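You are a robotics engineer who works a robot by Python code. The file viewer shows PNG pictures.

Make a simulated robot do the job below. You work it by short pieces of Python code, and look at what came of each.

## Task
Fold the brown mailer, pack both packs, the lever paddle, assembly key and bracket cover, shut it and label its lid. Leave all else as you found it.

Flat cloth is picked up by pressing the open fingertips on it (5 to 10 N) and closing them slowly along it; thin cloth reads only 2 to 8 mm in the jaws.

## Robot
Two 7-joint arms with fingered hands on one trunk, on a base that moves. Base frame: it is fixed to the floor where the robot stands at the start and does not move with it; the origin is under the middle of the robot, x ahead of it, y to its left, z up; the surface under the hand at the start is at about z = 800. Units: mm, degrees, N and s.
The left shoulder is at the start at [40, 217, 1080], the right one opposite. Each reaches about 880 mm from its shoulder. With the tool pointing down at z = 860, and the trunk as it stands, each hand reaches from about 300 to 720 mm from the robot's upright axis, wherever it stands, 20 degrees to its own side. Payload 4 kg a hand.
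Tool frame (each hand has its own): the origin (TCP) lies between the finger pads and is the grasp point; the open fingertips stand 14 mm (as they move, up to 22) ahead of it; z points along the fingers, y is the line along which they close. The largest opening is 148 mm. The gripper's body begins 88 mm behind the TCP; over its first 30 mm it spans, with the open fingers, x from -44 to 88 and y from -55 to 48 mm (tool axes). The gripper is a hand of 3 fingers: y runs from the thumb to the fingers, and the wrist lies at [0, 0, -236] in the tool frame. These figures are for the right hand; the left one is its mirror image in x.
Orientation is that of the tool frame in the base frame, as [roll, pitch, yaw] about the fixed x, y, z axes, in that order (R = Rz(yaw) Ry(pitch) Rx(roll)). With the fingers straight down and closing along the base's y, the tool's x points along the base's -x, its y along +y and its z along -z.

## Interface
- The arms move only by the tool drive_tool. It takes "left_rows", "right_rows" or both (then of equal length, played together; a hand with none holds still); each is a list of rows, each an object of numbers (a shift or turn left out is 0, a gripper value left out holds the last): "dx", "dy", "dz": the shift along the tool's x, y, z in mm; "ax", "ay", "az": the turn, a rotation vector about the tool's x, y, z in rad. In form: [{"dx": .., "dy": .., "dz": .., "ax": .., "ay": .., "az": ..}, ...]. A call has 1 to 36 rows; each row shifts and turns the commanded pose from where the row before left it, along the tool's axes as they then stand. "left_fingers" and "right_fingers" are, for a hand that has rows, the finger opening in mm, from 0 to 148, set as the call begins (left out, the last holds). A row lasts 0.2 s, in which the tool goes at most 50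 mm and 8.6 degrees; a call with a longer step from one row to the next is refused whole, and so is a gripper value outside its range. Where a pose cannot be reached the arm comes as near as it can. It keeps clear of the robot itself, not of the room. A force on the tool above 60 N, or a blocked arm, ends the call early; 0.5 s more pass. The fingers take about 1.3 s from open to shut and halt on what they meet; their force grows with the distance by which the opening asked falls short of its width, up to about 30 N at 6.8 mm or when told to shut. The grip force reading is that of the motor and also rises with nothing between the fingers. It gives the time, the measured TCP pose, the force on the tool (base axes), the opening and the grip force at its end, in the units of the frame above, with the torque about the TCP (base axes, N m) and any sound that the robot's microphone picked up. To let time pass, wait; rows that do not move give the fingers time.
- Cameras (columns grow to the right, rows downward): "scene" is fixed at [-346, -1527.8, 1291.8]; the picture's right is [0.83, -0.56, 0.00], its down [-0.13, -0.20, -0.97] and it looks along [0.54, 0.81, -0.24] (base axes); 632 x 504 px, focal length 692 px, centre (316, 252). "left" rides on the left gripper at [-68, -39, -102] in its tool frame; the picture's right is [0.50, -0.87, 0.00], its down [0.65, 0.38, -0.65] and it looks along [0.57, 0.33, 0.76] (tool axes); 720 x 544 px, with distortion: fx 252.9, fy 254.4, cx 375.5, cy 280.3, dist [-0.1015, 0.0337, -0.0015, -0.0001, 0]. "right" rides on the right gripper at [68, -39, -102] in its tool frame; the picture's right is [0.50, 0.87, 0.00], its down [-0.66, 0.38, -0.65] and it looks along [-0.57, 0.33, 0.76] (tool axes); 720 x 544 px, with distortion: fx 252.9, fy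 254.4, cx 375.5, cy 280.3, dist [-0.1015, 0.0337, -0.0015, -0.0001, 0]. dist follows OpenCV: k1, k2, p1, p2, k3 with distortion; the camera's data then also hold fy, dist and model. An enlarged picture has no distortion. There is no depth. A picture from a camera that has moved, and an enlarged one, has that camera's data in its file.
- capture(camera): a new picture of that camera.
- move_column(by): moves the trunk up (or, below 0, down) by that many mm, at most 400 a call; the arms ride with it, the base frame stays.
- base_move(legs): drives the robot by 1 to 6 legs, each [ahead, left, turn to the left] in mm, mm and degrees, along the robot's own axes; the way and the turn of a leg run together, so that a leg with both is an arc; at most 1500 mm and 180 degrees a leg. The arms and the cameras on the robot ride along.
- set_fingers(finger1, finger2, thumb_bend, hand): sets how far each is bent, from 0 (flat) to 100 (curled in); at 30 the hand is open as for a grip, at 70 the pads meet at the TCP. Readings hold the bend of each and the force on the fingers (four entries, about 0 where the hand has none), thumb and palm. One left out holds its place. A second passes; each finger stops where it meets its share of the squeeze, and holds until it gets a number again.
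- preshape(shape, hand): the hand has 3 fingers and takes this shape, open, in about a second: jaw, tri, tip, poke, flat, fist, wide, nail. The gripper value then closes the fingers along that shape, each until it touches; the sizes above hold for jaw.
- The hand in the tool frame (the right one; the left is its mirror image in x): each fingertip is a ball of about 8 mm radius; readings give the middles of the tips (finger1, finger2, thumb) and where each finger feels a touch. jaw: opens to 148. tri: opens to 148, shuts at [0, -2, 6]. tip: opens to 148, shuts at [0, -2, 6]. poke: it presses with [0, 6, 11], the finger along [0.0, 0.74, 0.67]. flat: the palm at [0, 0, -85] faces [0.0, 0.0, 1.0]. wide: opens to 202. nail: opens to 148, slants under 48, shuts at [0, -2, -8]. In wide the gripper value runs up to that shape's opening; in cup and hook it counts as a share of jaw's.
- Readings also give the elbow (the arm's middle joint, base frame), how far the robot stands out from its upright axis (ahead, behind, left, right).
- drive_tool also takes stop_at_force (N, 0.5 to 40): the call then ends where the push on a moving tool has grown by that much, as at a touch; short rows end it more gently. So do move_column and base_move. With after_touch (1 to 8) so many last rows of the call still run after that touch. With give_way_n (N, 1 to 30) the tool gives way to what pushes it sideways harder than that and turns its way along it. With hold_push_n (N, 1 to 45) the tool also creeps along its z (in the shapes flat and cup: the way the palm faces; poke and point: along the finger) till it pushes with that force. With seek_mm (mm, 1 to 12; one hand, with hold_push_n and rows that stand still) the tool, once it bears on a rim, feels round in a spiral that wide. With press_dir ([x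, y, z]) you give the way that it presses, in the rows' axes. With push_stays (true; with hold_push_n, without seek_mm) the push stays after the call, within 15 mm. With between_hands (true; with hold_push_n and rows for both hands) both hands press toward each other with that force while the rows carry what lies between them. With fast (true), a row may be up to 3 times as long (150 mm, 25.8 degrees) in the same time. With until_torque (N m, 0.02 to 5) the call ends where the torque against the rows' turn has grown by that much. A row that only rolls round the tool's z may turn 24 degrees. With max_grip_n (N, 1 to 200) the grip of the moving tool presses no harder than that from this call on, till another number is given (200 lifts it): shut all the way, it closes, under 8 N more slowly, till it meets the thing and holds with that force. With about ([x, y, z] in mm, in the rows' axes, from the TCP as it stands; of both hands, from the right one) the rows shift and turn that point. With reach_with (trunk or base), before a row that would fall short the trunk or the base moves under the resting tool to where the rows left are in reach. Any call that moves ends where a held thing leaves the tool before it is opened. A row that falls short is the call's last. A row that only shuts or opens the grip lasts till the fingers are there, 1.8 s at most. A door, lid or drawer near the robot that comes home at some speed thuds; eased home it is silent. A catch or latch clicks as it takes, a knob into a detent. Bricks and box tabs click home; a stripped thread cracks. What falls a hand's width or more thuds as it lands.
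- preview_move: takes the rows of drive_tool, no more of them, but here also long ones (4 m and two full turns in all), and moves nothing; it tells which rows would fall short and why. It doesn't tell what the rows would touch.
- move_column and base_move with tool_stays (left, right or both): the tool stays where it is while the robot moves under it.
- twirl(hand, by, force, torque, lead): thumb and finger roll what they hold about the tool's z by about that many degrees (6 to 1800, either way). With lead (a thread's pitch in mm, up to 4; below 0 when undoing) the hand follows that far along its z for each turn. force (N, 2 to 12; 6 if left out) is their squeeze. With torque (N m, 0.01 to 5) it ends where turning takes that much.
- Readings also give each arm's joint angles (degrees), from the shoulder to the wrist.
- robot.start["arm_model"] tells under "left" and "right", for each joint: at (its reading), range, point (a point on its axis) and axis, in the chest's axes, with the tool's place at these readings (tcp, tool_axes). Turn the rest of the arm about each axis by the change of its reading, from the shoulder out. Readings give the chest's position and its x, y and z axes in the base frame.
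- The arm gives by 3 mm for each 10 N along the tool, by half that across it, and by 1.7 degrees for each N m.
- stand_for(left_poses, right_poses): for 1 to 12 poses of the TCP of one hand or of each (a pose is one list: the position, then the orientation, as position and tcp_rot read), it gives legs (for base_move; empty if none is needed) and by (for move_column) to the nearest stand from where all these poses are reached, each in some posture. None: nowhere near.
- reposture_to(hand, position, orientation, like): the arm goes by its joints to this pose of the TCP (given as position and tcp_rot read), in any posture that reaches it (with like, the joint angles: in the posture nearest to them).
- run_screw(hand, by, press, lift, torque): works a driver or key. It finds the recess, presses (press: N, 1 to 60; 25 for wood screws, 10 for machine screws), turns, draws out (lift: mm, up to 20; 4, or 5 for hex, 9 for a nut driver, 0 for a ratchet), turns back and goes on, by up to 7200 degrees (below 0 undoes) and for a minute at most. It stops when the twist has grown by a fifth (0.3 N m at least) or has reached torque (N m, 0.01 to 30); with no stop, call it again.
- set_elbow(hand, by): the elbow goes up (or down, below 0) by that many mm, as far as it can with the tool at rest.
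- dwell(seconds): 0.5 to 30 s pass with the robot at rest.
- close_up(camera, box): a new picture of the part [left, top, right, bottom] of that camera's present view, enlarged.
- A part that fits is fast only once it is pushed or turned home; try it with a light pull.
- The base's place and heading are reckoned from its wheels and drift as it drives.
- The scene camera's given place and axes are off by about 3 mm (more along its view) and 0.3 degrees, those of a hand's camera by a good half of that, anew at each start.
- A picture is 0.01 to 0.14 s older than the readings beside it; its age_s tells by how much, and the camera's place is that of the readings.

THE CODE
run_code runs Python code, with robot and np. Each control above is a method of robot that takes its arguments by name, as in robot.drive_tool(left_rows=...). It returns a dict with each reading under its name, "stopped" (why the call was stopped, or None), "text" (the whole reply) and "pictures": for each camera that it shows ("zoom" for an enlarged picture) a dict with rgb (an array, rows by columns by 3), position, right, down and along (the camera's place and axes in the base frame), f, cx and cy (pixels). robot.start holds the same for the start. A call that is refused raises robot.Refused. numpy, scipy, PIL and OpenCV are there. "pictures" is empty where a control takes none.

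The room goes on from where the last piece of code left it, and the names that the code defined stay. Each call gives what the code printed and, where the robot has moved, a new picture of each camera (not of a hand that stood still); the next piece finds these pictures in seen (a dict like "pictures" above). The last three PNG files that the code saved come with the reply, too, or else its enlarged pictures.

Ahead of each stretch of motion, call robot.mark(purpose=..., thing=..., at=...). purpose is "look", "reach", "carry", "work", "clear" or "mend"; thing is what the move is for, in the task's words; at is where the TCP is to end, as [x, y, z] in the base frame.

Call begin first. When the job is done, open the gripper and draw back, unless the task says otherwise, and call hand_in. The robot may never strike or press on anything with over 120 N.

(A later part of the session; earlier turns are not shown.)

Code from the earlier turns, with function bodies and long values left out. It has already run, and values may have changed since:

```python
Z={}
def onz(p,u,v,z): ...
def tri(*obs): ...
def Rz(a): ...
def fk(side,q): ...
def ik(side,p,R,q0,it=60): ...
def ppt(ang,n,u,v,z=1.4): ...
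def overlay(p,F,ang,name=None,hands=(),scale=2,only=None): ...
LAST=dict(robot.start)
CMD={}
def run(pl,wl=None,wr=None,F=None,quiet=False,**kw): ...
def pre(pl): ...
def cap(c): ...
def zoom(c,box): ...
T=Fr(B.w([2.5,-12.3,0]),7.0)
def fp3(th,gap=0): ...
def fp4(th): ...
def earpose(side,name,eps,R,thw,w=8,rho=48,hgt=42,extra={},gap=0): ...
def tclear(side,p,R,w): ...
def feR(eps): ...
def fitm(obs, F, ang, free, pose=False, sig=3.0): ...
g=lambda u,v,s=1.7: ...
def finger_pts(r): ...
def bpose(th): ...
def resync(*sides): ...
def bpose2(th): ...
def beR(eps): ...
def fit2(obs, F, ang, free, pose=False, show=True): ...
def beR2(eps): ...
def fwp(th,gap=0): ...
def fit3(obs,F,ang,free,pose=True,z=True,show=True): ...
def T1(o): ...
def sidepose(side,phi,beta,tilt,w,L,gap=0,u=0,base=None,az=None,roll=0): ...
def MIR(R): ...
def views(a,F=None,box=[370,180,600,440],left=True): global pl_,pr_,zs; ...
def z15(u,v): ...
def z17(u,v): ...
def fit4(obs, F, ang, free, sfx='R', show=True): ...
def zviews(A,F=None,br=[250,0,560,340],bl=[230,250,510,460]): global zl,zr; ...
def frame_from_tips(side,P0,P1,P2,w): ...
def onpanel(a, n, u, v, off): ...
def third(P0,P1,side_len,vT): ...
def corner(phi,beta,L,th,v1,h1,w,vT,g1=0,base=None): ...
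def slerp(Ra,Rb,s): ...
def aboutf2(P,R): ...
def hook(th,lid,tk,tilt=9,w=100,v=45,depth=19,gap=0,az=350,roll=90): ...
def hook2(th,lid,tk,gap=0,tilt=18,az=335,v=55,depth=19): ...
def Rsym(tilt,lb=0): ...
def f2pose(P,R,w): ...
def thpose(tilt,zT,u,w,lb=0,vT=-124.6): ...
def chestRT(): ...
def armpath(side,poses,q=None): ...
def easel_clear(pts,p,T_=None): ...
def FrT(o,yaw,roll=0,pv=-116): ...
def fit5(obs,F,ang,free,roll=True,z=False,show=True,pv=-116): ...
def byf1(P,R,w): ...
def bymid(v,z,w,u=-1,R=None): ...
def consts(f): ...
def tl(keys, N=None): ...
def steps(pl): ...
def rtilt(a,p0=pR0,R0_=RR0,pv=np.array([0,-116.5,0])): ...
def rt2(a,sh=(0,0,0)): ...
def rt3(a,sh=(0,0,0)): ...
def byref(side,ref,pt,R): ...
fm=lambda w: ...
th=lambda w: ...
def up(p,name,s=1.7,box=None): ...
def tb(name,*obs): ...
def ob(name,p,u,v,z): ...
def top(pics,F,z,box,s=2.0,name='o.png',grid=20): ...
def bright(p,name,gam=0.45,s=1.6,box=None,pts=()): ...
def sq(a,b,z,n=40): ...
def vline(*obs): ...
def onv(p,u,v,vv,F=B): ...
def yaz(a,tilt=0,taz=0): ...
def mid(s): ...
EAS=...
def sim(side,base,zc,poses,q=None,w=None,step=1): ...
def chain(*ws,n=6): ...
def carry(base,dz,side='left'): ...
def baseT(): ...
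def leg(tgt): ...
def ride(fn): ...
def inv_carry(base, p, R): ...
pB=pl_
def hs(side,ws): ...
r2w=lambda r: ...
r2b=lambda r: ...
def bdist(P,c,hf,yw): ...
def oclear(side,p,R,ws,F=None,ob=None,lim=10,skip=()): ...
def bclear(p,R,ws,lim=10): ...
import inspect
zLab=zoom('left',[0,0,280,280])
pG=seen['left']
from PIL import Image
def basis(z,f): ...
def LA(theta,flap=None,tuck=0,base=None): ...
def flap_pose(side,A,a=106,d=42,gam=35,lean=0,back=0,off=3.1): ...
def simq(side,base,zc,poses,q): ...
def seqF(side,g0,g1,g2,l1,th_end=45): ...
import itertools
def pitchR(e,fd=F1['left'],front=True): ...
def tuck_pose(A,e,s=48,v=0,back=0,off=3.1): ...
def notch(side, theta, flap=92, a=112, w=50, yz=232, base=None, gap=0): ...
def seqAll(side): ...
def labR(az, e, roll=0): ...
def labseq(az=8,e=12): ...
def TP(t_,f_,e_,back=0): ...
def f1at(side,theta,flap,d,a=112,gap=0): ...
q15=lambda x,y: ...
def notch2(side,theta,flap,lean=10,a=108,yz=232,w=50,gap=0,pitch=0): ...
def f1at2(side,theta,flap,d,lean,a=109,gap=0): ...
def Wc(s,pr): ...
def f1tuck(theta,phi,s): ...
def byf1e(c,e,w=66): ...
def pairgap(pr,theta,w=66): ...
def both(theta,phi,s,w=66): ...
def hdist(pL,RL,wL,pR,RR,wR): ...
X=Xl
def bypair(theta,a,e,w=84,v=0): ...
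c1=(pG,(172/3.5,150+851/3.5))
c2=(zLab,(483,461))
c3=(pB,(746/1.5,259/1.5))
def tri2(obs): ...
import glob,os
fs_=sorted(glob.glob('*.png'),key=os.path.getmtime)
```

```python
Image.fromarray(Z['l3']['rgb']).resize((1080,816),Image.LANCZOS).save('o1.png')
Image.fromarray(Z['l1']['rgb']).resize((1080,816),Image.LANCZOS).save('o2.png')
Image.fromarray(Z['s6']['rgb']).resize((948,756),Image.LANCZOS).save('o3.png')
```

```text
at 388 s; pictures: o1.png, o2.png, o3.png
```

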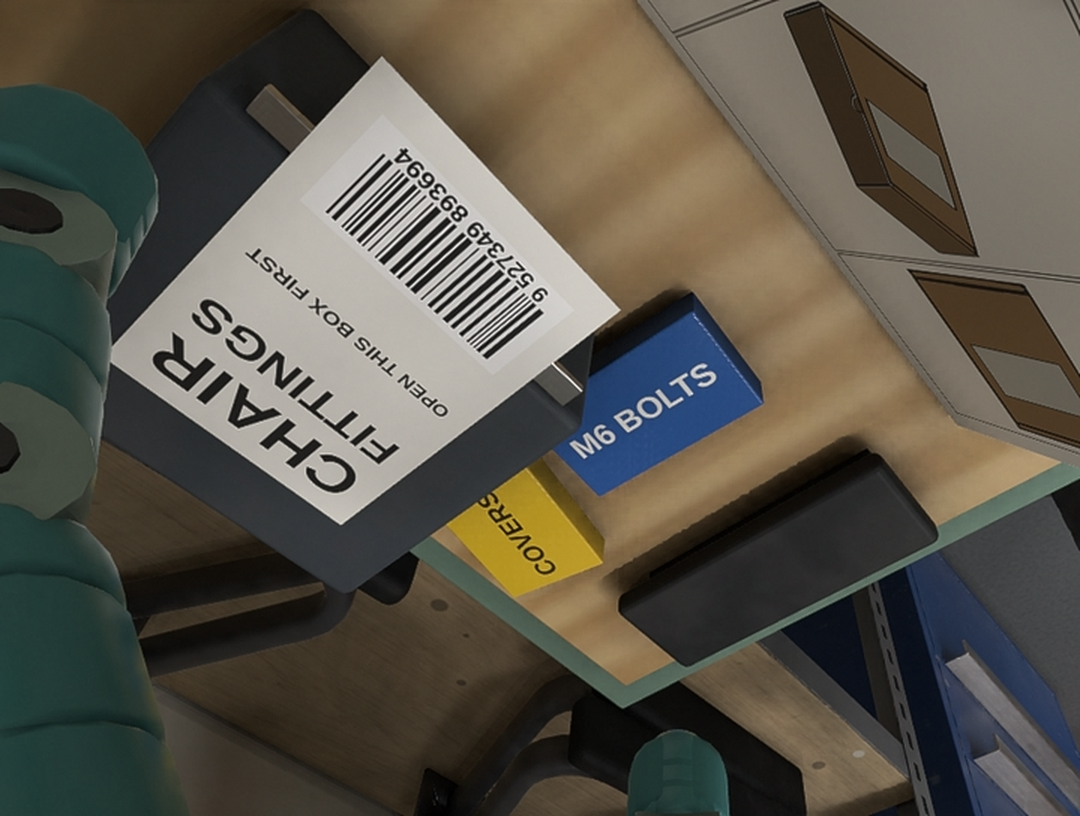

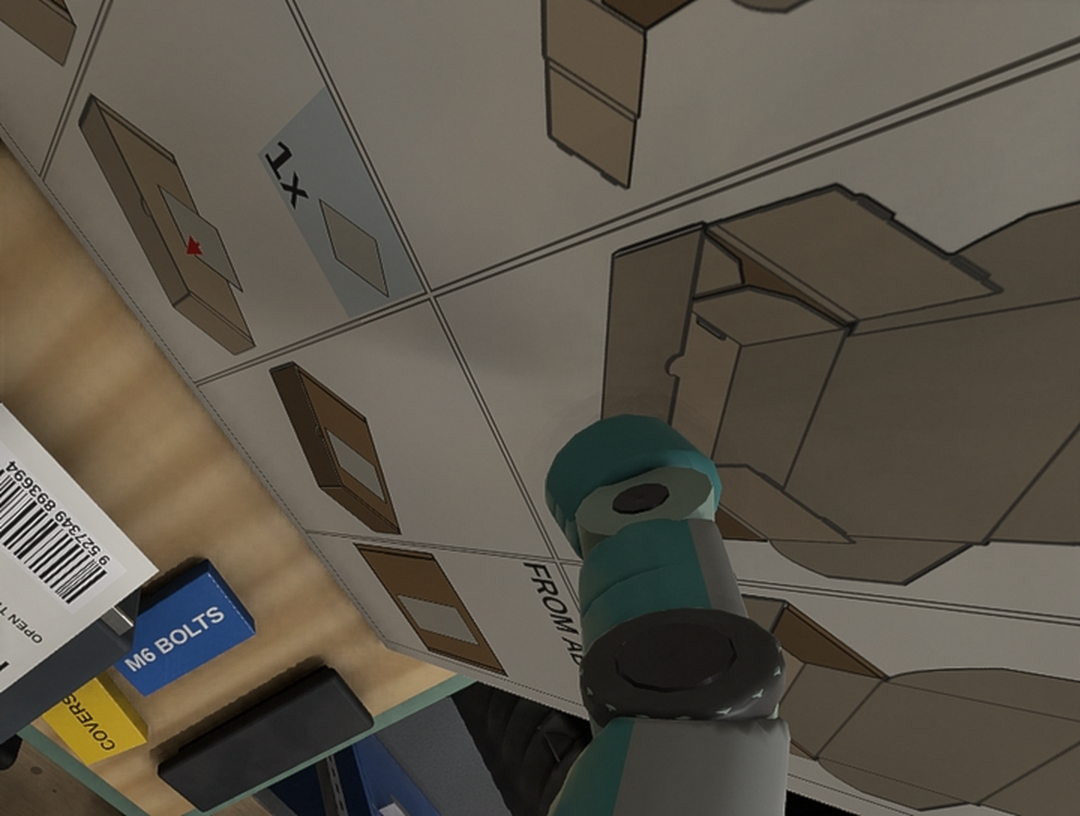

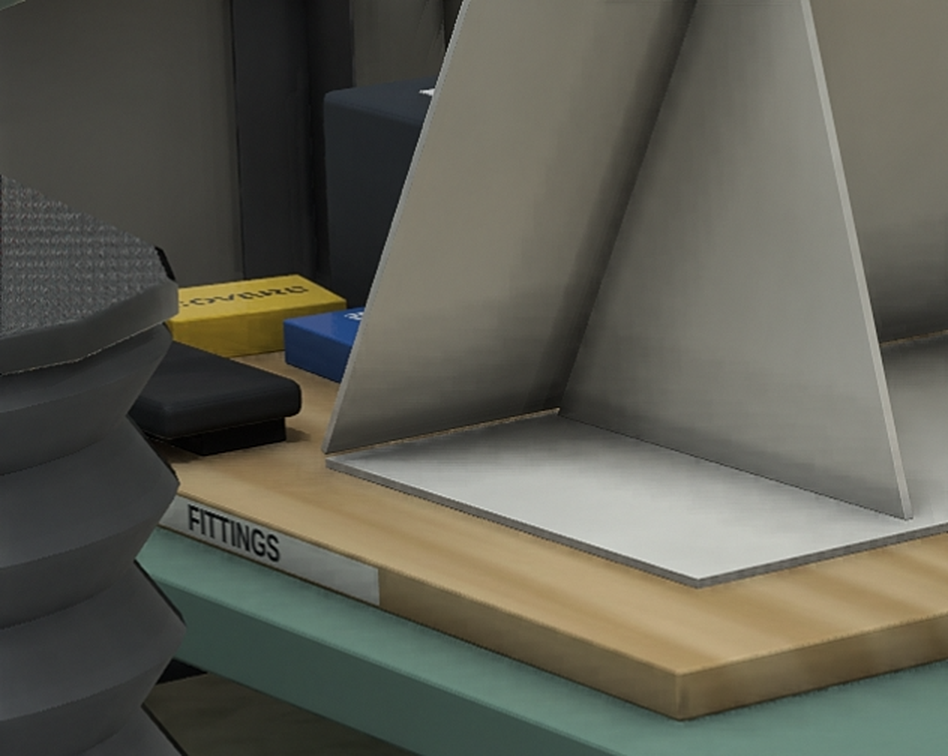

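```python
def simf(side,base,zc,poses,q):
    Rc_=T.R@Rz(base[2]); pc_=T.w((base[0],base[1],zc-800))+Rc_@np.array([3,0,0]); q=np.array(q,float); Q=[];E=[];EC=[];RKc_=[];EL=[]
    for p,R in poses:
        o=ik(side,Rc_.T@(p-pc_),Rc_.T@R,q); q=np.array(o[0] if isinstance(o,tuple) else o); f=fk(side,q)
        P=np.array([T.l(pc_+Rc_@x) for x in f[2]])
        seg=np.vstack([np.linspace(P[1],P[3],12),np.linspace(P[3],P[5],10),np.linspace(P[5],T.l(p-100*R[:,2]),6)])
        rad=np.r_[np.linspace(55,62,12),np.linspace(62,45,5),np.linspace(45,55,5),np.linspace(55,48,6)]
        Q.append(q); E.append(np.linalg.norm(pc_+Rc_@f[0]-p)); EC.append((np.linalg.norm(seg[:,None]-(EAS+[0,4,0])[None],axis=2).min(1)-rad).min()); RKc_.append(845-(seg[:,1]+rad).max()); EL.append(P[3])
    return np.array(Q),np.array(E),np.array(EC),np.array(RKc_),np.array(EL)
def ridepose(p,R,b0,b1):
    c0=T.w((b0[0],b0[1],0)); c1=T.w((b1[0],b1[1],0)); M=Rz(b1[2]-b0[2]); return c1+M@(p-c0),M@R
def labseq(b1,az=2,e=8):
    st_=ridepose(X.w((-40,40,200)),X.R@yaz(215),baseT(),b1)
    return [st_,(T.w((-70,350,345)),T.R@yaz(160,15,0)),(T.w((-20,520,345)),T.R@labR(0,52)),(T.w((0,640,230)),T.R@labR(az,28)),(T.w((25,647,102)),T.R@labR(az,e)),(T.w((95,650,88)),T.R@labR(az,e)),
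      (T.w((95,635,130)),T.R@labR(az,e)),(T.w((80,600,370)),T.R@labR(-10,e+8)),(T.w((40,330,380)),T.R@labR(-45,e+8)),(T.w((-10,70,270)),T.R@labR(-80,e,20)),(X.w((-20,-20,135)),X.R@labR(-90,4,38))]
q0_=LAST['left_joint angles']; print(q0_)
for bu,bv,hd_,zc in itertools.product((-560,-600,-640),(170,240,300),(0,-12),(1165,)):
    b1=(bu,bv,hd_); ps=chain(*labseq(b1),n=3)
    Q,E,EC,RK_,EL=simf('left',b1,zc,ps,q0_)
    print(b1,zc,'err',E.max().round(),'easel',EC.min().round(),'rack',RK_.min().round(),'min',Q.min(0).round(),'max',Q.max(0).round(),'pick',Q[15].round(),'end',Q[-1].round())
```

```text
[87.1, 10.2, -95.6, 106.8, -130.5, 103.5, 132.0]
(-560, 170, 0) 1165 err 0.0 easel 17.0 rack 36.0 min [   1.    5. -115.   66. -163.   16. -115.] max [129.  85.   2. 118. -78. 108.  96.] pick [  16.   44.  -11.   84. -162.   16.  -40.] end [  49.    5.  -51.   66.  -78.   58. -115.]
(-560, 170, -12) 1165 err 101.0 easel -13.0 rack 51.0 min [  79.   16. -146.   81. -158.  -38.  -82.] max [ 169.  146.  -92.  125. -109.  113.   96.] pick [ 169.  145. -146.   93. -139.   29.  -82.] end [  79.   26. -114.   81. -127.  -38.   23.]
(-560, 240, 0) 1165 err 37.0 easel 18.0 rack -25.0 min [   5.  -14. -114.   56. -163.   34. -119.] max [ 128.   78.   17.  126. -107.  108.   96.] pick [  15.   22.    9.   93. -158.   34.  -80.] end [  43.  -14.  -24.   56. -114.   75. -119.]
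(-560, 240, -12) 1165 err 138.0 easel -25.0 rack -18.0 min [  69.   16. -146.   73. -163.  -28.  -66.] max [ 169.  146.  -92.  133. -109.  111.   96.] pick [ 169.  146. -146.  104. -163.   34.  -64.] end [  69.   19.  -94.   73. -162.  -28.   44.]
(-560, 300, 0) 1165 err 302.0 easel -14.0 rack -69.0 min [  52.  -18. -146.   41. -163.   43. -124.] max [128.  71. -43. 143. -78. 108. 119.] pick [ 110.   15. -146.  122. -163.   92.   86.] end [  54.  -15.  -50.   41.  -78.   56. -124.]
(-560, 300, -12) 1165 err 311.0 easel -9.0 rack -73.0 min [  20.   -4. -146.   63. -163.   52. -107.] max [137.  91.  -5. 143. -97. 114. 117.] pick [ 114.   42. -146.  134. -163.  101.   65.] end [  45.   -2.  -37.   63.  -97.   55. -107.]
(-600, 170, 0) 1165 err 0.0 easel 27.0 rack 44.0 min [  10.    2. -110.   49. -163.   12. -127.] max [126.  79.  -4. 110. -70. 107.  96.] pick [  26.   44.  -20.   74. -161.   12.  -37.] end [  55.    2.  -54.   49.  -70.   64. -127.]
(-600, 170, -12) 1165 err 193.0 easel 17.0 rack 50.0 min [  57.   16. -146.   68. -163.    6. -126.] max [169. 146. -68. 118. -43. 111.  96.] pick [ 169.  142. -146.   88. -141.   28.  -80.] end [  57.   23.  -68.   68.  -43.   44. -126.]
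(-600, 240, 0) 1165 err 33.0 easel 28.0 rack -16.0 min [  11.  -18. -112.   34. -163.   28. -133.] max [ 125.   74.   10.  117. -108.  107.   96.] pick [  22.   25.    1.   83. -159.   28.  -72.] end [  53.  -18.  -18.   34. -112.   78. -133.]
(-600, 240, -12) 1165 err 256.0 easel 7.0 rack -16.0 min [  14.   -6. -146.   59. -163.   54. -119.] max [ 137.   94.   18.  140. -110.  109.   96.] pick [ 109.   59. -146.  121. -163.   83.   59.] end [  43.   -6.  -12.   59. -119.   79. -119.]
(-600, 300, 0) 1165 err 207.0 easel -19.0 rack -56.0 min [  57.  -19. -146.   17. -163.   43. -143.] max [125.  66. -47. 133. -47. 107.  96.] pick [ 106.   19. -146.  110. -163.   83.   85.] end [  65.  -19.  -68.   17.  -47.   63. -143.]
(-600, 300, -12) 1165 err 195.0 easel -5.0 rack -63.0 min [  30.   -4. -146.   47. -163.   52. -120.] max [134.  86. -16. 143. -89. 109.  96.] pick [ 111.   41. -146.  123. -163.   91.   70.] end [  51.   -4.  -36.   47.  -89.   59. -120.]
(-640, 170, 0) 1165 err 0.0 easel 37.0 rack 56.0 min [  19.  -11. -109.   11. -163.    6. -151.] max [124.  73. -12. 105. -60. 107.  96.] pick [  36.   42.  -30.   62. -161.    6.  -31.] end [  67.  -11.  -60.   11.  -60.   83. -151.]
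(-640, 170, -12) 1165 err 15.0 easel 26.0 rack 54.0 min [  -7.   13. -146.   53. -163.    9. -124.] max [135.  93.  13. 110. -74. 109.  96.] pick [  14.   50.   -5.   73. -162.    9.  -33.] end [  52.   13.  -44.   53.  -74.   65. -124.]
(-640, 240, 0) 1165 err 27.0 easel 32.0 rack -0.0 min [  17.  -20. -110.    5. -163.   22. -151.] max [123.  68.   5. 109. -87. 107.  96.] pick [  29.   27.   -7.   72. -158.   22.  -66.] end [  67.  -20.  -30.    5.  -87.   78. -151.]
(-640, 240, -12) 1165 err 24.0 easel 27.0 rack -6.0 min [   3.   -6. -123.   41. -163.   29. -129.] max [ 133.   87.   25.  117. -110.  108.   96.] pick [  15.   29.   17.   83. -154.   29.  -78.] end [  52.   -6.  -12.   41. -112.   79. -129.]
(-640, 300, 0) 1165 err 166.0 easel -20.0 rack -42.0 min [  62.  -18. -146.   17. -163.   43. -142.] max [122.  62. -50. 120. -59. 107.  96.] pick [ 102.   19. -146.   96. -163.   74.   87.] end [  65.  -17.  -55.   17.  -59.   63. -142.]
(-640, 300, -12) 1165 err 187.0 easel -10.0 rack -51.0 min [  40.  -13. -146.    7. -163.   51. -148.] max [131.  81. -26. 132. -76. 108.  96.] pick [ 107.   39. -146.  111. -163.   83.   75.] end [  67.  -13.  -36.    7.  -76.   72. -148.]
at 388 s; pictures: none, as the robot has not moved
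```

```python
def labseq(b1,zc,az=2,e=8):
    st_=ridepose(X.w((-60,60,200+zc-1165+max(0,1165-zc))),X.R@yaz(205),baseT(),b1)
    return [st_,(T.w((-60,350,345)),T.R@yaz(150,20,0)),(T.w((-20,520,345)),T.R@labR(0,45)),(T.w((0,640,230)),T.R@labR(az,24)),(T.w((25,647,102)),T.R@labR(az,e)),(T.w((95,650,88)),T.R@labR(az,e)),
      (T.w((90,635,130)),T.R@labR(az,e)),(T.w((50,590,370)),T.R@labR(-10,e+8)),(T.w((20,330,380)),T.R@labR(-45,e+8)),(T.w((-10,70,270)),T.R@labR(-80,e,20)),(X.w((-20,-20,135)),X.R@labR(-90,4,38))]
res_=[]
for bu,bv,hd_,zc in itertools.product((-480,-540,-600),(-30,30,90),(0,15),(1020,1100,1165)):
    b1=(bu,bv,hd_); ps=chain(*labseq(b1,zc),n=3)
    Q,E,EC,RK_,EL=simf('left',b1,zc,ps,q0_)
    if E.max()<3: print(b1,zc,'easel',EC.min().round(),'j2max',Q[:,1].max().round(),'j4min',Q[:,3].min().round(),'j6min',Q[:,5].min().round(),'maxstep',abs(np.diff(Q,axis=0)).max().round(),'pick',Q[15].round(),EL[15].round(),'end',Q[-1].round())
```

```text
(-480, -30, 15) 1020 easel 38.0 j2max 77.0 j4min 60.0 j6min 13.0 maxstep 42.0 pick [  62.   60.  -61.   60.  -40.   19. -135.] [-394.  530.  139.] end [  79.   28.  -86.   93.  -28.   48. -121.]
(-480, -30, 15) 1100 easel 38.0 j2max 77.0 j4min 51.0 j6min 13.0 maxstep 41.0 pick [  50.   52.  -47.   51.  -36.   25. -154.] [-379.  507.  165.] end [  71.   27.  -87.   88.  -29.   51. -131.]
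(-480, -30, 15) 1165 easel 38.0 j2max 77.0 j4min 37.0 j6min 13.0 maxstep 41.0 pick [  46.   43.  -34.   37.  -41.   35. -168.] [-351.  475.  193.] end [  65.   24.  -89.   81.  -30.   55. -140.]
(-480, 30, 0) 1100 easel 15.0 j2max 113.0 j4min 81.0 j6min -38.0 maxstep 45.0 pick [ 104.   79. -146.   81.  -71.  -38.  -49.] [-350.  601.  299.] end [  70.   40.  -89.  103.  -19.   31. -130.]
(-480, 30, 0) 1165 easel 9.0 j2max 111.0 j4min 73.0 j6min -54.0 maxstep 40.0 pick [  88.   71. -146.   73.  -62.  -54.  -39.] [-305.  585.  338.] end [  70.   37. -101.   96.    0.   36. -155.]
(-480, 90, 15) 1020 easel 19.0 j2max 78.0 j4min 89.0 j6min 15.0 maxstep 45.0 pick [  57.   63.  -61.   90. -162.   15.   -9.] [-417.  654.  130.] end [  75.   13.  -81.   91.  -40.   36. -104.]
(-480, 90, 15) 1100 easel 20.0 j2max 78.0 j4min 83.0 j6min 9.0 maxstep 44.0 pick [  41.   56.  -47.   83. -162.    9.  -16.] [-416.  631.  147.] end [  66.   12.  -82.   86.  -43.   40. -114.]
(-480, 90, 15) 1165 easel 24.0 j2max 78.0 j4min 75.0 j6min 0.0 maxstep 57.0 pick [  35.   50.  -43.   75. -163.    0.  -18.] [-410.  607.  174.] end [  60.   11.  -83.   79.  -42.   44. -125.]
(-540, -30, 0) 1020 easel 38.0 j2max 91.0 j4min 59.0 j6min 12.0 maxstep 112.0 pick [  59.   75.  -67.   59.   -3.   18. -162.] [-390.  531.  169.] end [  87.   43.  -99.   92.   -9.   48. -136.]
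(-540, -30, 0) 1100 easel 38.0 j2max 92.0 j4min 49.0 j6min 12.0 maxstep 100.0 pick [  40.   66.  -44.   49.   -9.   24. -170.] [-376.  511.  187.] end [  77.   41.  -97.   87.  -11.   51. -145.]
(-540, -30, 0) 1165 easel 38.0 j2max 92.0 j4min 34.0 j6min 11.0 maxstep 109.0 pick [  36.   53.  -21.   34.  -37.   37. -171.] [-347.  473.  199.] end [  60.   38.  -79.   80.  -32.   56. -139.]
(-540, -30, 15) 1020 easel 38.0 j2max 67.0 j4min 39.0 j6min 19.0 maxstep 43.0 pick [  67.   46.  -51.   39.  -54.   31. -140.] [-374.  491.  131.] end [  74.   19.  -74.   75.  -44.   64. -119.]
(-540, -30, 15) 1100 easel 38.0 j2max 67.0 j4min 19.0 j6min 19.0 maxstep 42.0 pick [  63.   36.  -38.   19.  -51.   42. -166.] [-336.  455.  186.] end [  68.   18.  -77.   69.  -43.   66. -130.]
(-540, 30, 15) 1165 easel 38.0 j2max 69.0 j4min 39.0 j6min -68.0 maxstep 38.0 pick [  62.   43.  -85.   39. -132.  -26.  -11.] [-368.  533.  236.] end [  84.    4. -129.   61. -124.  -68.   45.]
(-540, 90, 15) 1165 easel 38.0 j2max 69.0 j4min 59.0 j6min -62.0 maxstep 35.0 pick [  48.   43.  -54.   59. -163.   -6.  -13.] [-404.  589.  189.] end [  82.   -2. -126.   59. -126.  -62.   44.]
(-600, -30, 0) 1020 easel 38.0 j2max 81.0 j4min 36.0 j6min 15.0 maxstep 44.0 pick [  68.   61.  -68.   36.  -20.   28. -156.] [-372.  493.  158.] end [  85.   35.  -95.   74.  -17.   61. -136.]
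(-600, -30, 0) 1100 easel 38.0 j2max 81.0 j4min 13.0 j6min 15.0 maxstep 53.0 pick [  59.   46.  -15.   13.  -66.   47. -169.] [-325.  445.  195.] end [  58.   28.  -54.   68.  -61.   74. -124.]
(-600, 30, 0) 1020 easel 35.0 j2max 83.0 j4min 60.0 j6min -2.0 maxstep 44.0 pick [  49.   62.  -38.   60.  -77.   17. -104.] [-406.  561.  117.] end [  64.   23.  -52.   74.  -66.   66. -107.]
(-600, 30, 15) 1020 easel 38.0 j2max 59.0 j4min 37.0 j6min 11.0 maxstep 43.0 pick [  68.   36.  -47.   37.  -69.   26. -129.] [-388.  516.  125.] end [  74.    2.  -67.   50.  -55.   75. -124.]
(-600, 90, 0) 1020 easel 38.0 j2max 83.0 j4min 72.0 j6min 9.0 maxstep 72.0 pick [  57.   68.  -60.   75. -160.    9.   -5.] [-417.  634.  145.] end [  78.   22.  -81.   72.  -31.   49. -119.]
(-600, 90, 0) 1100 easel 38.0 j2max 83.0 j4min 66.0 j6min 2.0 maxstep 67.0 pick [  41.   60.  -44.   68. -162.    2.  -10.] [-413.  611.  164.] end [  73.   20.  -86.   66.  -24.   51. -133.]
(-600, 90, 0) 1165 easel 38.0 j2max 83.0 j4min 58.0 j6min -7.0 maxstep 65.0 pick [  36.   53.  -39.   58. -162.   -7.  -12.] [-403.  586.  191.] end [  67.   17.  -86.   58.  -26.   57. -142.]
(-600, 90, 15) 1100 easel 38.0 j2max 60.0 j4min 37.0 j6min -74.0 maxstep 37.0 pick [  65.   39.  -73.   48. -157.   -7.   -5.] [-404.  581.  184.] end [  84.   -9. -121.   37. -131.  -74.   65.]
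(-600, 90, 15) 1165 easel 38.0 j2max 59.0 j4min 8.0 j6min -93.0 maxstep 37.0 pick [  60.   31.  -67.   33. -161.  -19.   -2.] [-383.  543.  214.] end [  70.  -19. -116.    8. -134.  -93.   75.]
at 388 s; pictures: none, as the robot has not moved
```

```python
def labseq(az=2,e=8):
    return [(X.w((-60,70,200)),X.R@yaz(205)),(T.w((-40,350,345)),T.R@yaz(150,20,0)),(T.w((0,520,345)),T.R@labR(0,45)),(T.w((15,640,230)),T.R@labR(az,24)),(T.w((30,647,102)),T.R@labR(az,e)),(T.w((90,650,88)),T.R@labR(az,e)),
      (T.w((90,635,130)),T.R@labR(az,e)),(T.w((60,590,370)),T.R@labR(-10,e+8)),(T.w((30,330,380)),T.R@labR(-45,e+8)),(T.w((-10,70,270)),T.R@labR(-80,e,20)),(X.w((-20,-5,135)),X.R@labR(-90,4,38))]
rs_=chain((X.w((100,-110,170)),X.R@yaz(180)),(X.w((80,-20,88)),X.R@yaz(180)),(X.w((-25,-20,88)),X.R@yaz(180)),n=3)
for b1,zc in itertools.product(((-480,-30,15),(-500,-20,15),(-470,-30,20),(-490,-50,15)),(1040,1085,1165)):
    ps=chain(*labseq(),n=6)
    Q,E,EC,RK_,EL=simf('left',b1,zc,ps,q0_)
    Q2,E2=simq('right',b1,zc,rs_,LAST['right_joint angles'])
    print(b1,zc,'err',E.max().round(),E2.max().round(),'j2max',Q[:,1].max().round(),'j4min',Q[:,3].min().round(),'j6min',Q[:,5].min().round(),'j7min',Q[:,6].min().round(),'step',abs(np.diff(Q,axis=0)).max().round(),'pick',Q[30].round(),EL[30].round(),'R j2',Q2[:,1].min().round(),Q2[:,1].max().round(),'j4',Q2[:,3].max().round())
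```

```text
(-480, -30, 15) 1040 err 0.0 0.0 j2max 75.0 j4min 60.0 j6min 14.0 j7min -139.0 step 17.0 pick [  57.   59.  -55.   60.  -40.   20. -139.] [-397.  527.  143.] R j2 25.0 34.0 j4 108.0
(-480, -30, 15) 1085 err 0.0 0.0 j2max 75.0 j4min 55.0 j6min 14.0 j7min -149.0 step 17.0 pick [  51.   55.  -47.   55.  -38.   23. -149.] [-389.  513.  157.] R j2 26.0 36.0 j4 109.0
(-480, -30, 15) 1165 err 0.0 0.0 j2max 75.0 j4min 39.0 j6min 14.0 j7min -167.0 step 17.0 pick [  45.   44.  -33.   39.  -41.   35. -167.] [-358.  478.  190.] R j2 25.0 37.0 j4 109.0
(-500, -20, 15) 1040 err 0.0 0.0 j2max 72.0 j4min 58.0 j6min 13.0 j7min -133.0 step 17.0 pick [  58.   55.  -53.   58.  -49.   20. -133.] [-398.  528.  136.] R j2 25.0 33.0 j4 105.0
(-500, -20, 15) 1085 err 0.0 0.0 j2max 72.0 j4min 53.0 j6min 13.0 j7min -144.0 step 17.0 pick [  51.   51.  -44.   53.  -47.   24. -144.] [-390.  513.  150.] R j2 26.0 35.0 j4 106.0
(-500, -20, 15) 1165 err 0.0 0.0 j2max 72.0 j4min 36.0 j6min 13.0 j7min -166.0 step 17.0 pick [  47.   40.  -30.   36.  -48.   36. -166.] [-357.  475.  189.] R j2 26.0 37.0 j4 106.0
(-470, -30, 20) 1040 err 0.0 0.0 j2max 68.0 j4min 57.0 j6min 17.0 j7min -134.0 step 17.0 pick [  59.   51.  -52.   57.  -52.   24. -134.] [-393.  516.  132.] R j2 33.0 42.0 j4 114.0
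(-470, -30, 20) 1085 err 0.0 0.0 j2max 68.0 j4min 51.0 j6min 17.0 j7min -145.0 step 17.0 pick [  54.   47.  -45.   51.  -49.   27. -145.] [-384.  502.  148.] R j2 33.0 44.0 j4 116.0
(-470, -30, 20) 1165 err 0.0 0.0 j2max 68.0 j4min 34.0 j6min 17.0 j7min -167.0 step 17.0 pick [  50.   37.  -32.   34.  -49.   39. -167.] [-349.  466.  192.] R j2 33.0 45.0 j4 116.0
(-490, -50, 15) 1040 err 0.0 0.0 j2max 72.0 j4min 49.0 j6min 20.0 j7min -146.0 step 18.0 pick [  61.   55.  -55.   49.  -39.   27. -146.] [-382.  498.  144.] R j2 21.0 30.0 j4 103.0
(-490, -50, 15) 1085 err 0.0 0.0 j2max 72.0 j4min 43.0 j6min 20.0 j7min -156.0 step 17.0 pick [  55.   51.  -49.   43.  -37.   31. -156.] [-370.  485.  163.] R j2 22.0 32.0 j4 105.0
(-490, -50, 15) 1165 err 1.0 0.0 j2max 72.0 j4min 16.0 j6min 20.0 j7min -171.0 step 36.0 pick [  54.   34.    7.   16.  -90.   55. -171.] [-307.  435.  215.] R j2 22.0 33.0 j4 105.0
at 388 s; pictures: none, as the robot has not moved
```

```python
c0=X.l(CMD['left'][0]); Rn=CMD['left'][1]
r=run(tl({'left':[(3,X.w(c0+[0,0,-5.5]),Rn)]}),F=X,stop_at_force=5)
c0=X.l(CMD['left'][0]); c1=X.l(CMD['right'][0])
pWl=X.w((-60,70,200)); pWr=X.w((100,-115,175))
pl=tl({'left':[(2,X.w(c0+[0,0,18]),Rn),(8,pWl,X.R@yaz(205))],'right':[(2,X.w(c1+[8,0,16]),CMD['right'][1]),(8,pWr,X.R@yaz(180))]}); steps(pl)
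robot.mark(purpose='clear',thing='brown mailer lid',at=[float(x) for x in pWl])
r=run(pl,wl=60,wr=60,F=X)
zs=zoom('scene',[280,215,440,345]); Image.fromarray(zs['rgb']).resize((948,756),Image.LANCZOS).save('o3.png')
pl_=cap('left'); pr_=cap('right')
A1_=LA(0,88,86); overlay(pl_,X,A1_,'o1.png',scale=1.5,only=['front','lid','outL','outR','back']); overlay(pr_,X,A1_,'o2.png',scale=1.5,only=['front','lid','outL','outR','back'])
```

```text
t 388.9 stopped: stopped in row 3 (left hand): the force on the tool changed by as much as was asked; the commanded pose now lies on the row's line, as far along as the tool got
  left pos [ 495.4 -375.4  880.5] box [-54.95  -0.96  80.5 ] err [ 2.63 -1.79  6.02] 0.4 F [0.4, -1.0, 0.7] T [-0.11, -0.08, -0.02] w 84.7 g 0.0 ff [0.1, 2.0, 0.0, 0.1, 0.1, 0.1]
  right pos [ 658.5 -354.4  864.7] box [109.46   2.21  64.7 ] err [ 1.05  3.85 -0.3 ] 0.1 F [-0.6, 0.0, -0.1] T [0.0, -0.02, -0.02] w 66.0 g 0.0 ff [0.0, 0.0, 0.1, 0.0, 0.1, 0.0]
  | left_touch: [-, [42.9, 30.4, 15.4], -]
  | left joints allow a turn about the tool's z of: [310.0, -60.0]
  | stopped in row 3 (left hand): the force on the tool changed by as much as was asked; the commanded pose now lies on the row's line, as far along as the tool got
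left 8 max mm 28.6 max deg 8.4
right 8 max mm 34.8 max deg 0.0
t 391.0 stopped: None
  left pos [ 480.9 -304.9  999.8] box [-61.71  70.69 199.8 ] err [-1.78  0.5  -0.2 ] 0.5 F [-0.2, 0.6, -0.4] T [0.03, 0.02, 0.0] w 59.7 g 0.0 ff [0.0, 0.1, 0.1, 0.0, 0.0, 0.0]
  right pos [ 661.5 -467.1  976.4] box [ 100.22 -110.15  176.4 ] err [-0.31  4.85  1.4 ] 0.0 F [-0.3, 0.8, 0.6] T [0.02, -0.02, -0.04] w 58.8 g 0.1 ff [0.0, 0.1, 0.1, 0.0, 0.1, 0.0]
  | left joints allow a turn about the tool's z of: [260.0, -120.0]
  | right joints allow a turn about the tool's z of: [180.0, -180.0]
at 391 s; pictures: scene, right, left, o3.png, o1.png, o2.png
```

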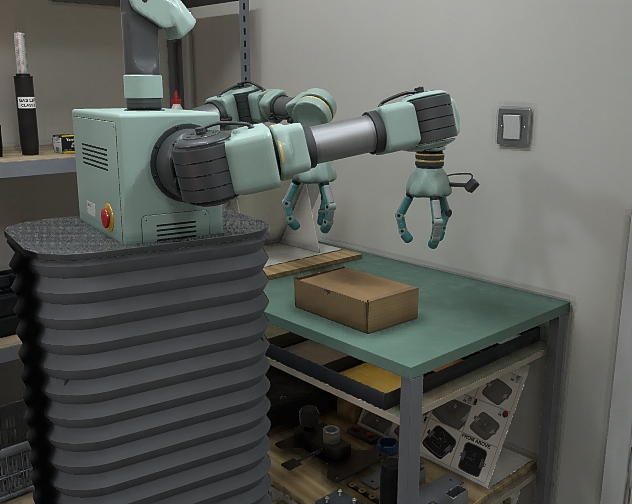

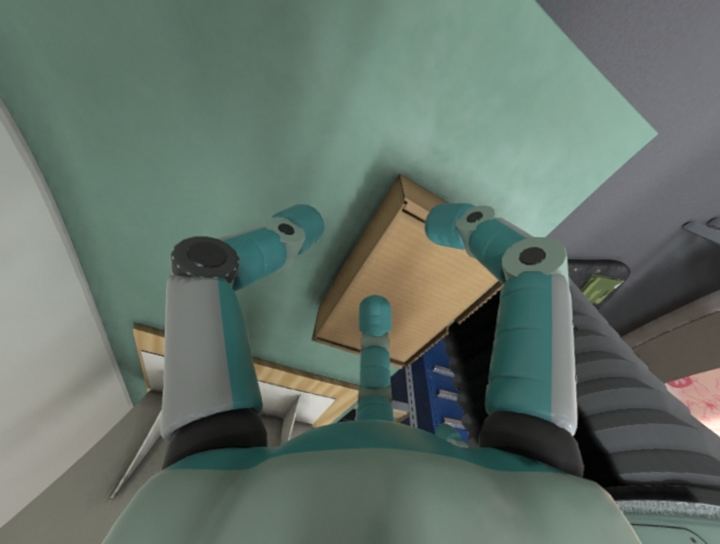

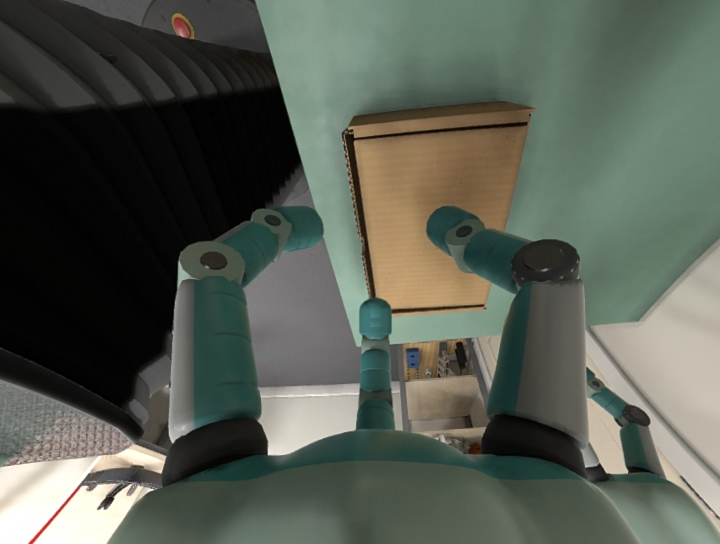

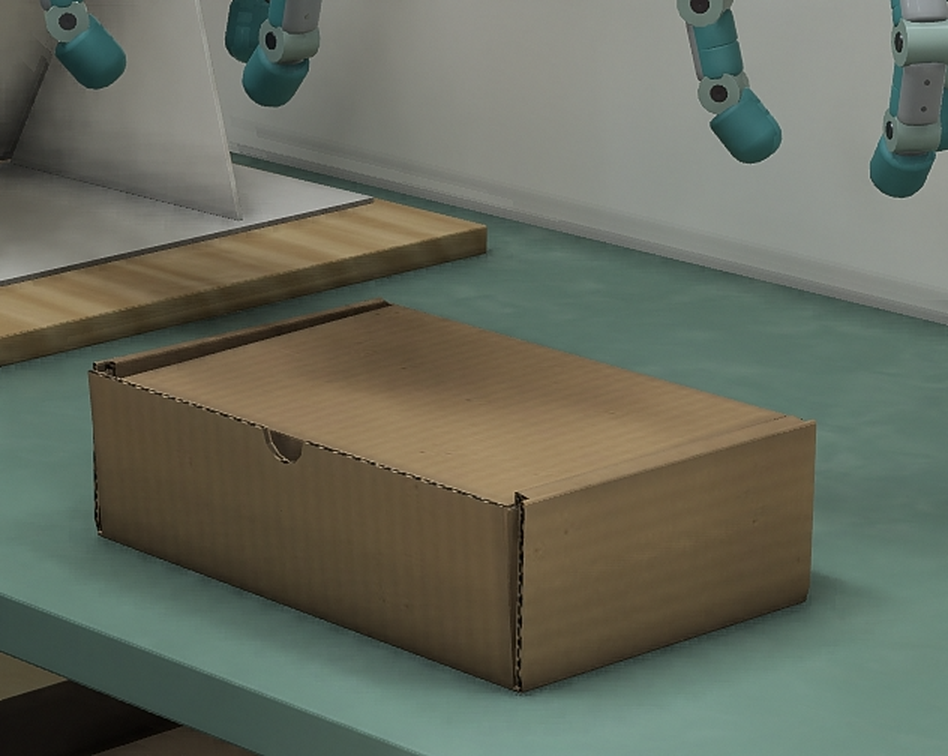

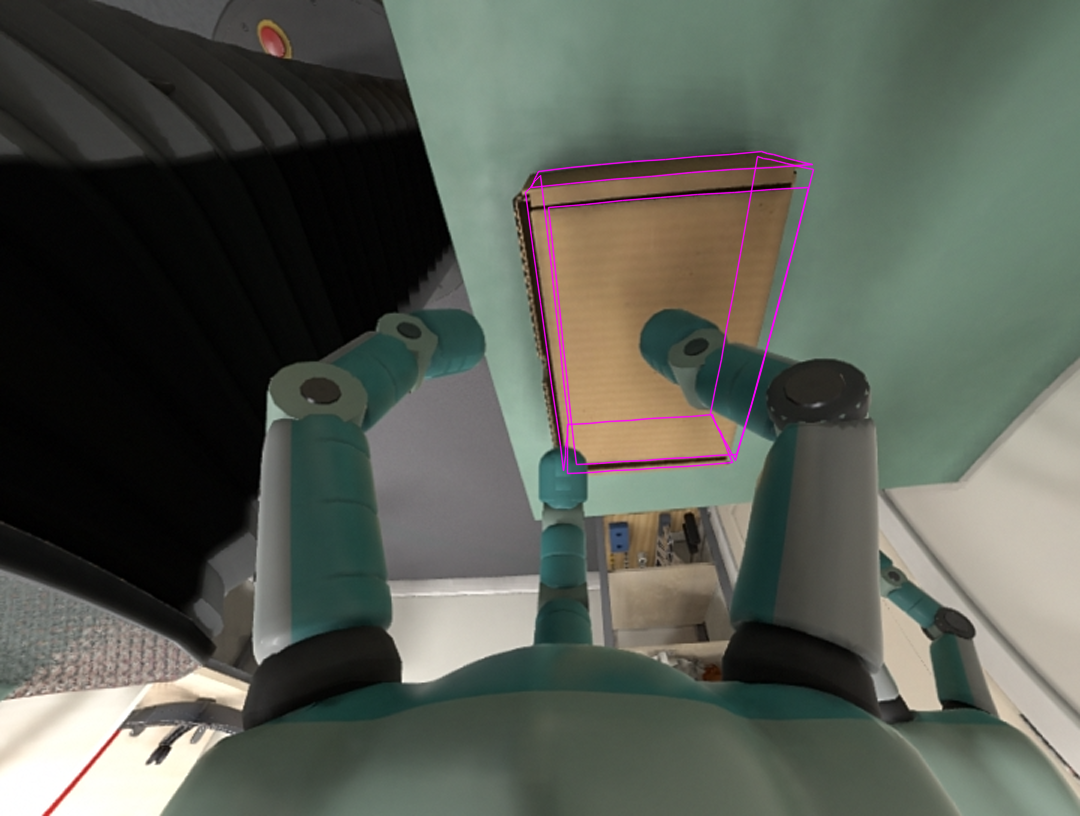

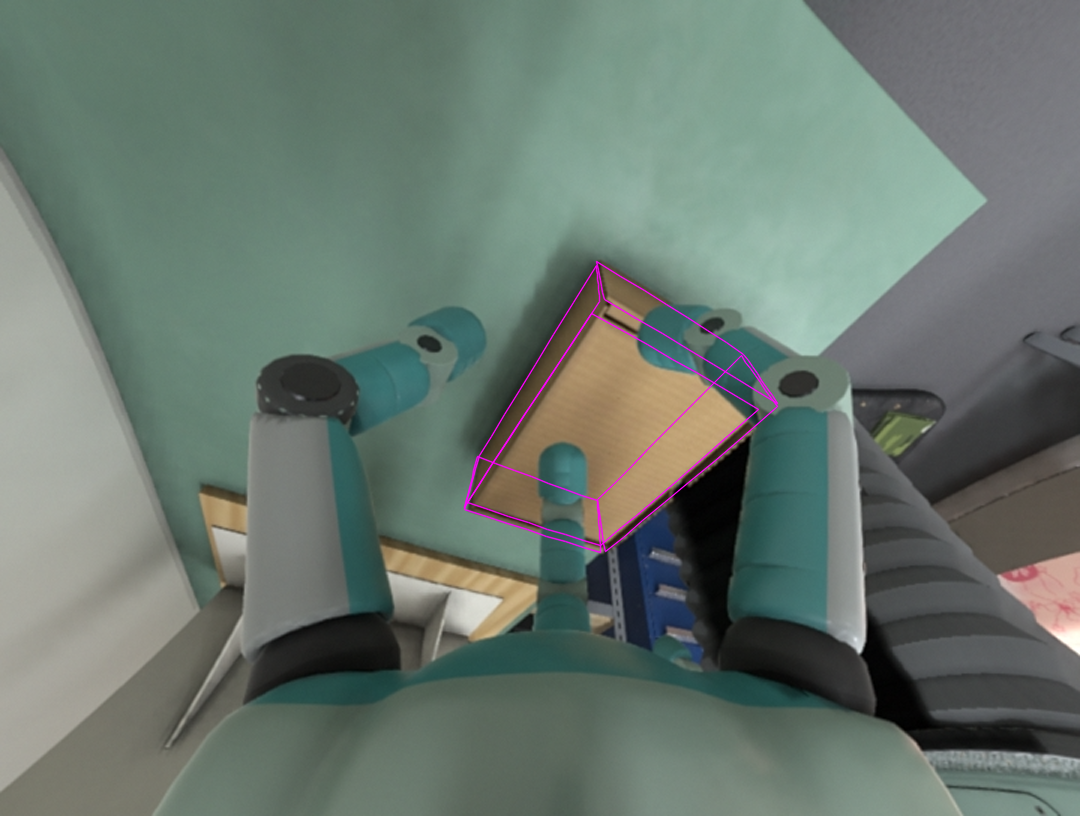

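```python
L1=(-475,-35,20); lg=leg(L1); print(lg)
robot.mark(purpose='reach',thing='label',at=[float(x) for x in T.w((90,650,88))])
r=ride(lambda: robot.base_move(legs=[lg],tool_stays='both'))
dz=1078-LAST['chest position'][2]
r=ride(lambda: robot.move_column(by=float(dz),tool_stays='both'))
print(X.l(CMD['left'][0]).round(1), X.l(CMD['right'][0]).round(1), LAST['left_joint angles'], LAST['right_joint angles'])
pl_=cap('left'); pr_=cap('right')
zl=zoom('left',[310,80,570,330]); zr=zoom('right',[290,160,550,390])
overlay(zl,X,A1_,'o1.png',scale=1.5,only=['front','lid','outL','outR','back']); overlay(zr,X,A1_,'o2.png',scale=1.5,only=['front','lid','outL','outR','back'])
```

```text
[-25.590834085450467, -127.82440574937787, 27.8]
None [-477.6  -35.2   20.4] [85.9, -472.5, 1166.5] []
None [-477.6  -35.1   20.4] [84.6, -471.8, 1081.2] []
[-60.5  70.6 201.1] [ 100.6 -108.7  176.7] [113.1, 8.1, -91.5, 93.1, -103.1, 110.9, 53.3] [114.2, 42.9, -103.7, 91.7, -109.5, 112.9, 30.7]
at 398 s; pictures: scene, o1.png, o2.png
```

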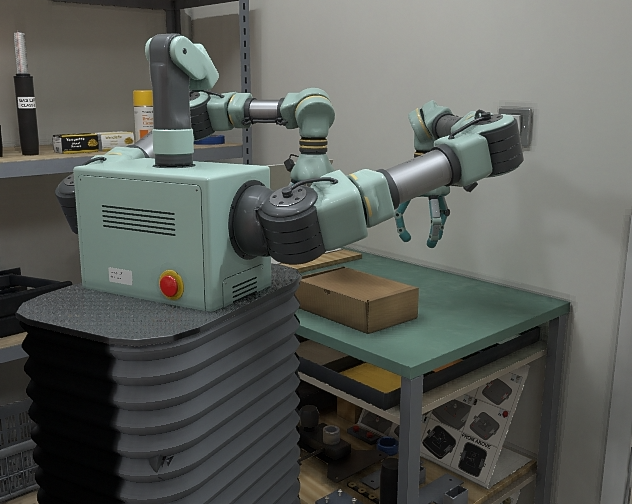

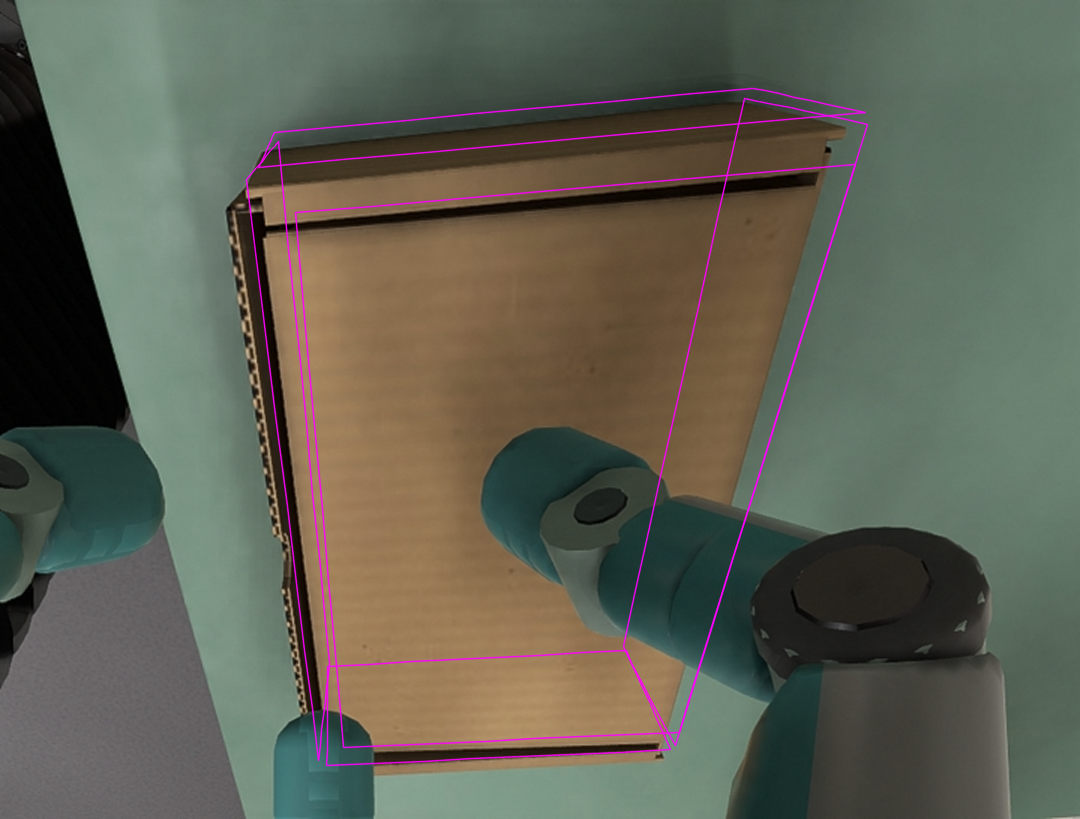

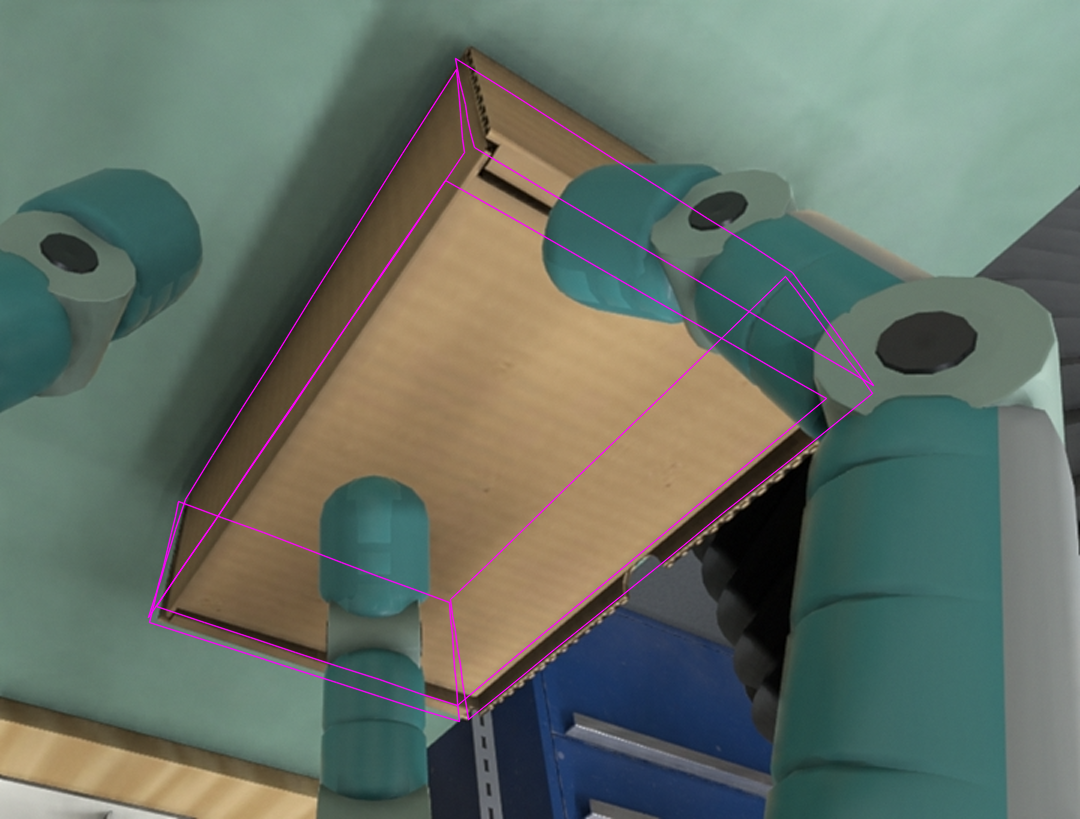

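```python
obs=[(zl,'lid',(286,104),q15(266,238)),(zl,'lid',(142,104),q15(814,186)),(zl,'lid',(142,-104),q15(658,744)),(zl,'outL',(76,183),q15(845,133)),(zl,'outL',(-75,183),q15(249,188)),(zl,'front',(-141,112.5),q15(231,209)),
     (zr,'lid',(142,-104),q15(479,177)),(zr,'lid',(142,104),q15(176,614)),(zr,'outR',(76,-115),q15(470,51)),(zr,'outR',(76,-183),q15(490,131)),(zr,'lid',(286,104),q15(470,697))]
Af,Xf=fit5(obs,X,LA(0,88,86),['lid','back','front'],roll=False)
print('theta',180-Af['lid']-Af['back'],ppt(Af,'lid',286,0).round(1),ppt(Af,'lid',142,0).round(1))
X=Xf; AC=Af
pPre=T.w((12,642,118)); RLab=T.R@labR(2,8)
ks=[(8,T.w((-40,340,340)),T.R@yaz(152,16,0)),(13,T.w((0,515,345)),T.R@labR(0,46)),(18,T.w((12,632,235)),T.R@labR(2,24)),(23,pPre,T.R@labR(2,10))]
pl=tl({'left':ks}); steps(pl); pre(pl)
q=sim('left',baseT(),1081,pl['left'],step=2)
OB={'rest':((-85,682,20),(16,60,5),0),'disp':((101,725,52),(63,54,37),2),'label':((100,693,89.5),(37.5,57,0.5),2),'bar':((100,664,86),(48,4,2),2),'shelf':((-80,1052,270),(420,200,22),0),'board':((120,565,8),(240,230,7.5),0.6)}
for p,R in pl['left'][7:]: print(T.l(p).round(0),oclear('left',p,R,(44,44,44),lim=30))
```

```text
{'lid': 89.7, 'back': 91.6, 'front': 84.6} [-2.6 -5.1  0.3] T [0.1 3.2 0. ] 6.5 res [ 0.7 -2.3  0.4  0.9  0.7 -2.8  0.   1.6 -0.1  2.8 -0.1 -3.4 -0.5  0.8  2.6 -5.1 -1.3 -2.2  0.3  2.6  5.4  0.5]
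theta -1.3379642726519592 [-71.9   0.   66. ] [72.1  0.  69.4]
left 23 max mm 49.0 max deg 9.3
23 rows; preview: every row is in reach
left fingertips at the last pose, as now bent (base frame): [[486.0, 297.0, 935.0], [481.0, 263.0, 879.0], [496.0, 232.0, 935.0]]
[-57.  87. 207.] err 0 [ 113.    8.  -92.   91. -103.  111.   49.] elbow [-210.  318.  427.] easel 175 rack 465
[-54. 138. 244.] err 0 [ 118.   14.  -94.   92. -102.  112.   33.] elbow [-241.  349.  453.] easel 196 rack 434
[-50. 218. 294.] err 0 [ 125.   23.  -97.   91. -103.  113.    6.] elbow [-290.  391.  478.] easel 209 rack 392
[-44. 303. 333.] err 0 [ 129.   32. -101.   86. -103.  112.  -24.] elbow [-336.  427.  484.] easel 161 rack 356
[-34. 375. 342.] err 0 [ 129.   39. -102.   84. -105.  106.  -43.] elbow [-368.  459.  468.] easel 125 rack 324
[-15. 449. 344.] err 0 [ 126.   48.  -99.   84. -107.   93.  -59.] elbow [-400.  492.  435.] easel 102 rack 291
[ -0. 515. 345.] err 0 [ 120.   54.  -96.   78. -103.   81.  -77.] elbow [-420.  513.  402.] easel 109 rack 270
[  7. 575. 317.] err 0 [ 111.   61.  -91.   78. -100.   65.  -79.] elbow [-444.  532.  357.] easel 115 rack 219
[ 11. 622. 261.] err 0 [ 98.  65. -86.  76. -91.  47. -84.] elbow [-461.  542.  311.] easel 121 rack 174
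[ 12. 635. 208.] err 0 [ 85.  68. -81.  77. -80.  30. -89.] elbow [-475.  545.  273.] easel 100 rack 162
[ 12. 640. 148.] err 0 [  64.   66.  -66.   75.  -59.   18. -111.] elbow [-480.  540.  220.] easel 70 rack 158
[ 12. 642. 118.] err 0 [  51.   63.  -52.   73.  -50.   18. -127.] elbow [-479.  530.  180.] easel 54 rack 156
[ 12. 642. 118.] err 0 [  51.   63.  -52.   73.  -50.   18. -127.] elbow [-479.  530.  180.] easel 54 rack 156
  min easel 54 min rack 156 max err 0
[-40. 340. 340.] {}
[-34. 375. 342.] {}
[-25. 413. 343.] {}
[-15. 449. 344.] {}
[ -6. 484. 345.] {}
[ -0. 515. 345.] {}
[  3. 545. 337.] {}
[  7. 575. 317.] {}
[  9. 602. 290.] {}
[ 11. 622. 261.] {}
[ 12. 632. 235.] {}
[ 12. 635. 208.] {}
[ 12. 638. 177.] {}
[ 12. 640. 148.] {}
[ 12. 642. 127.] {}
[ 12. 642. 118.] {}
at 398 s; pictures: scene
```

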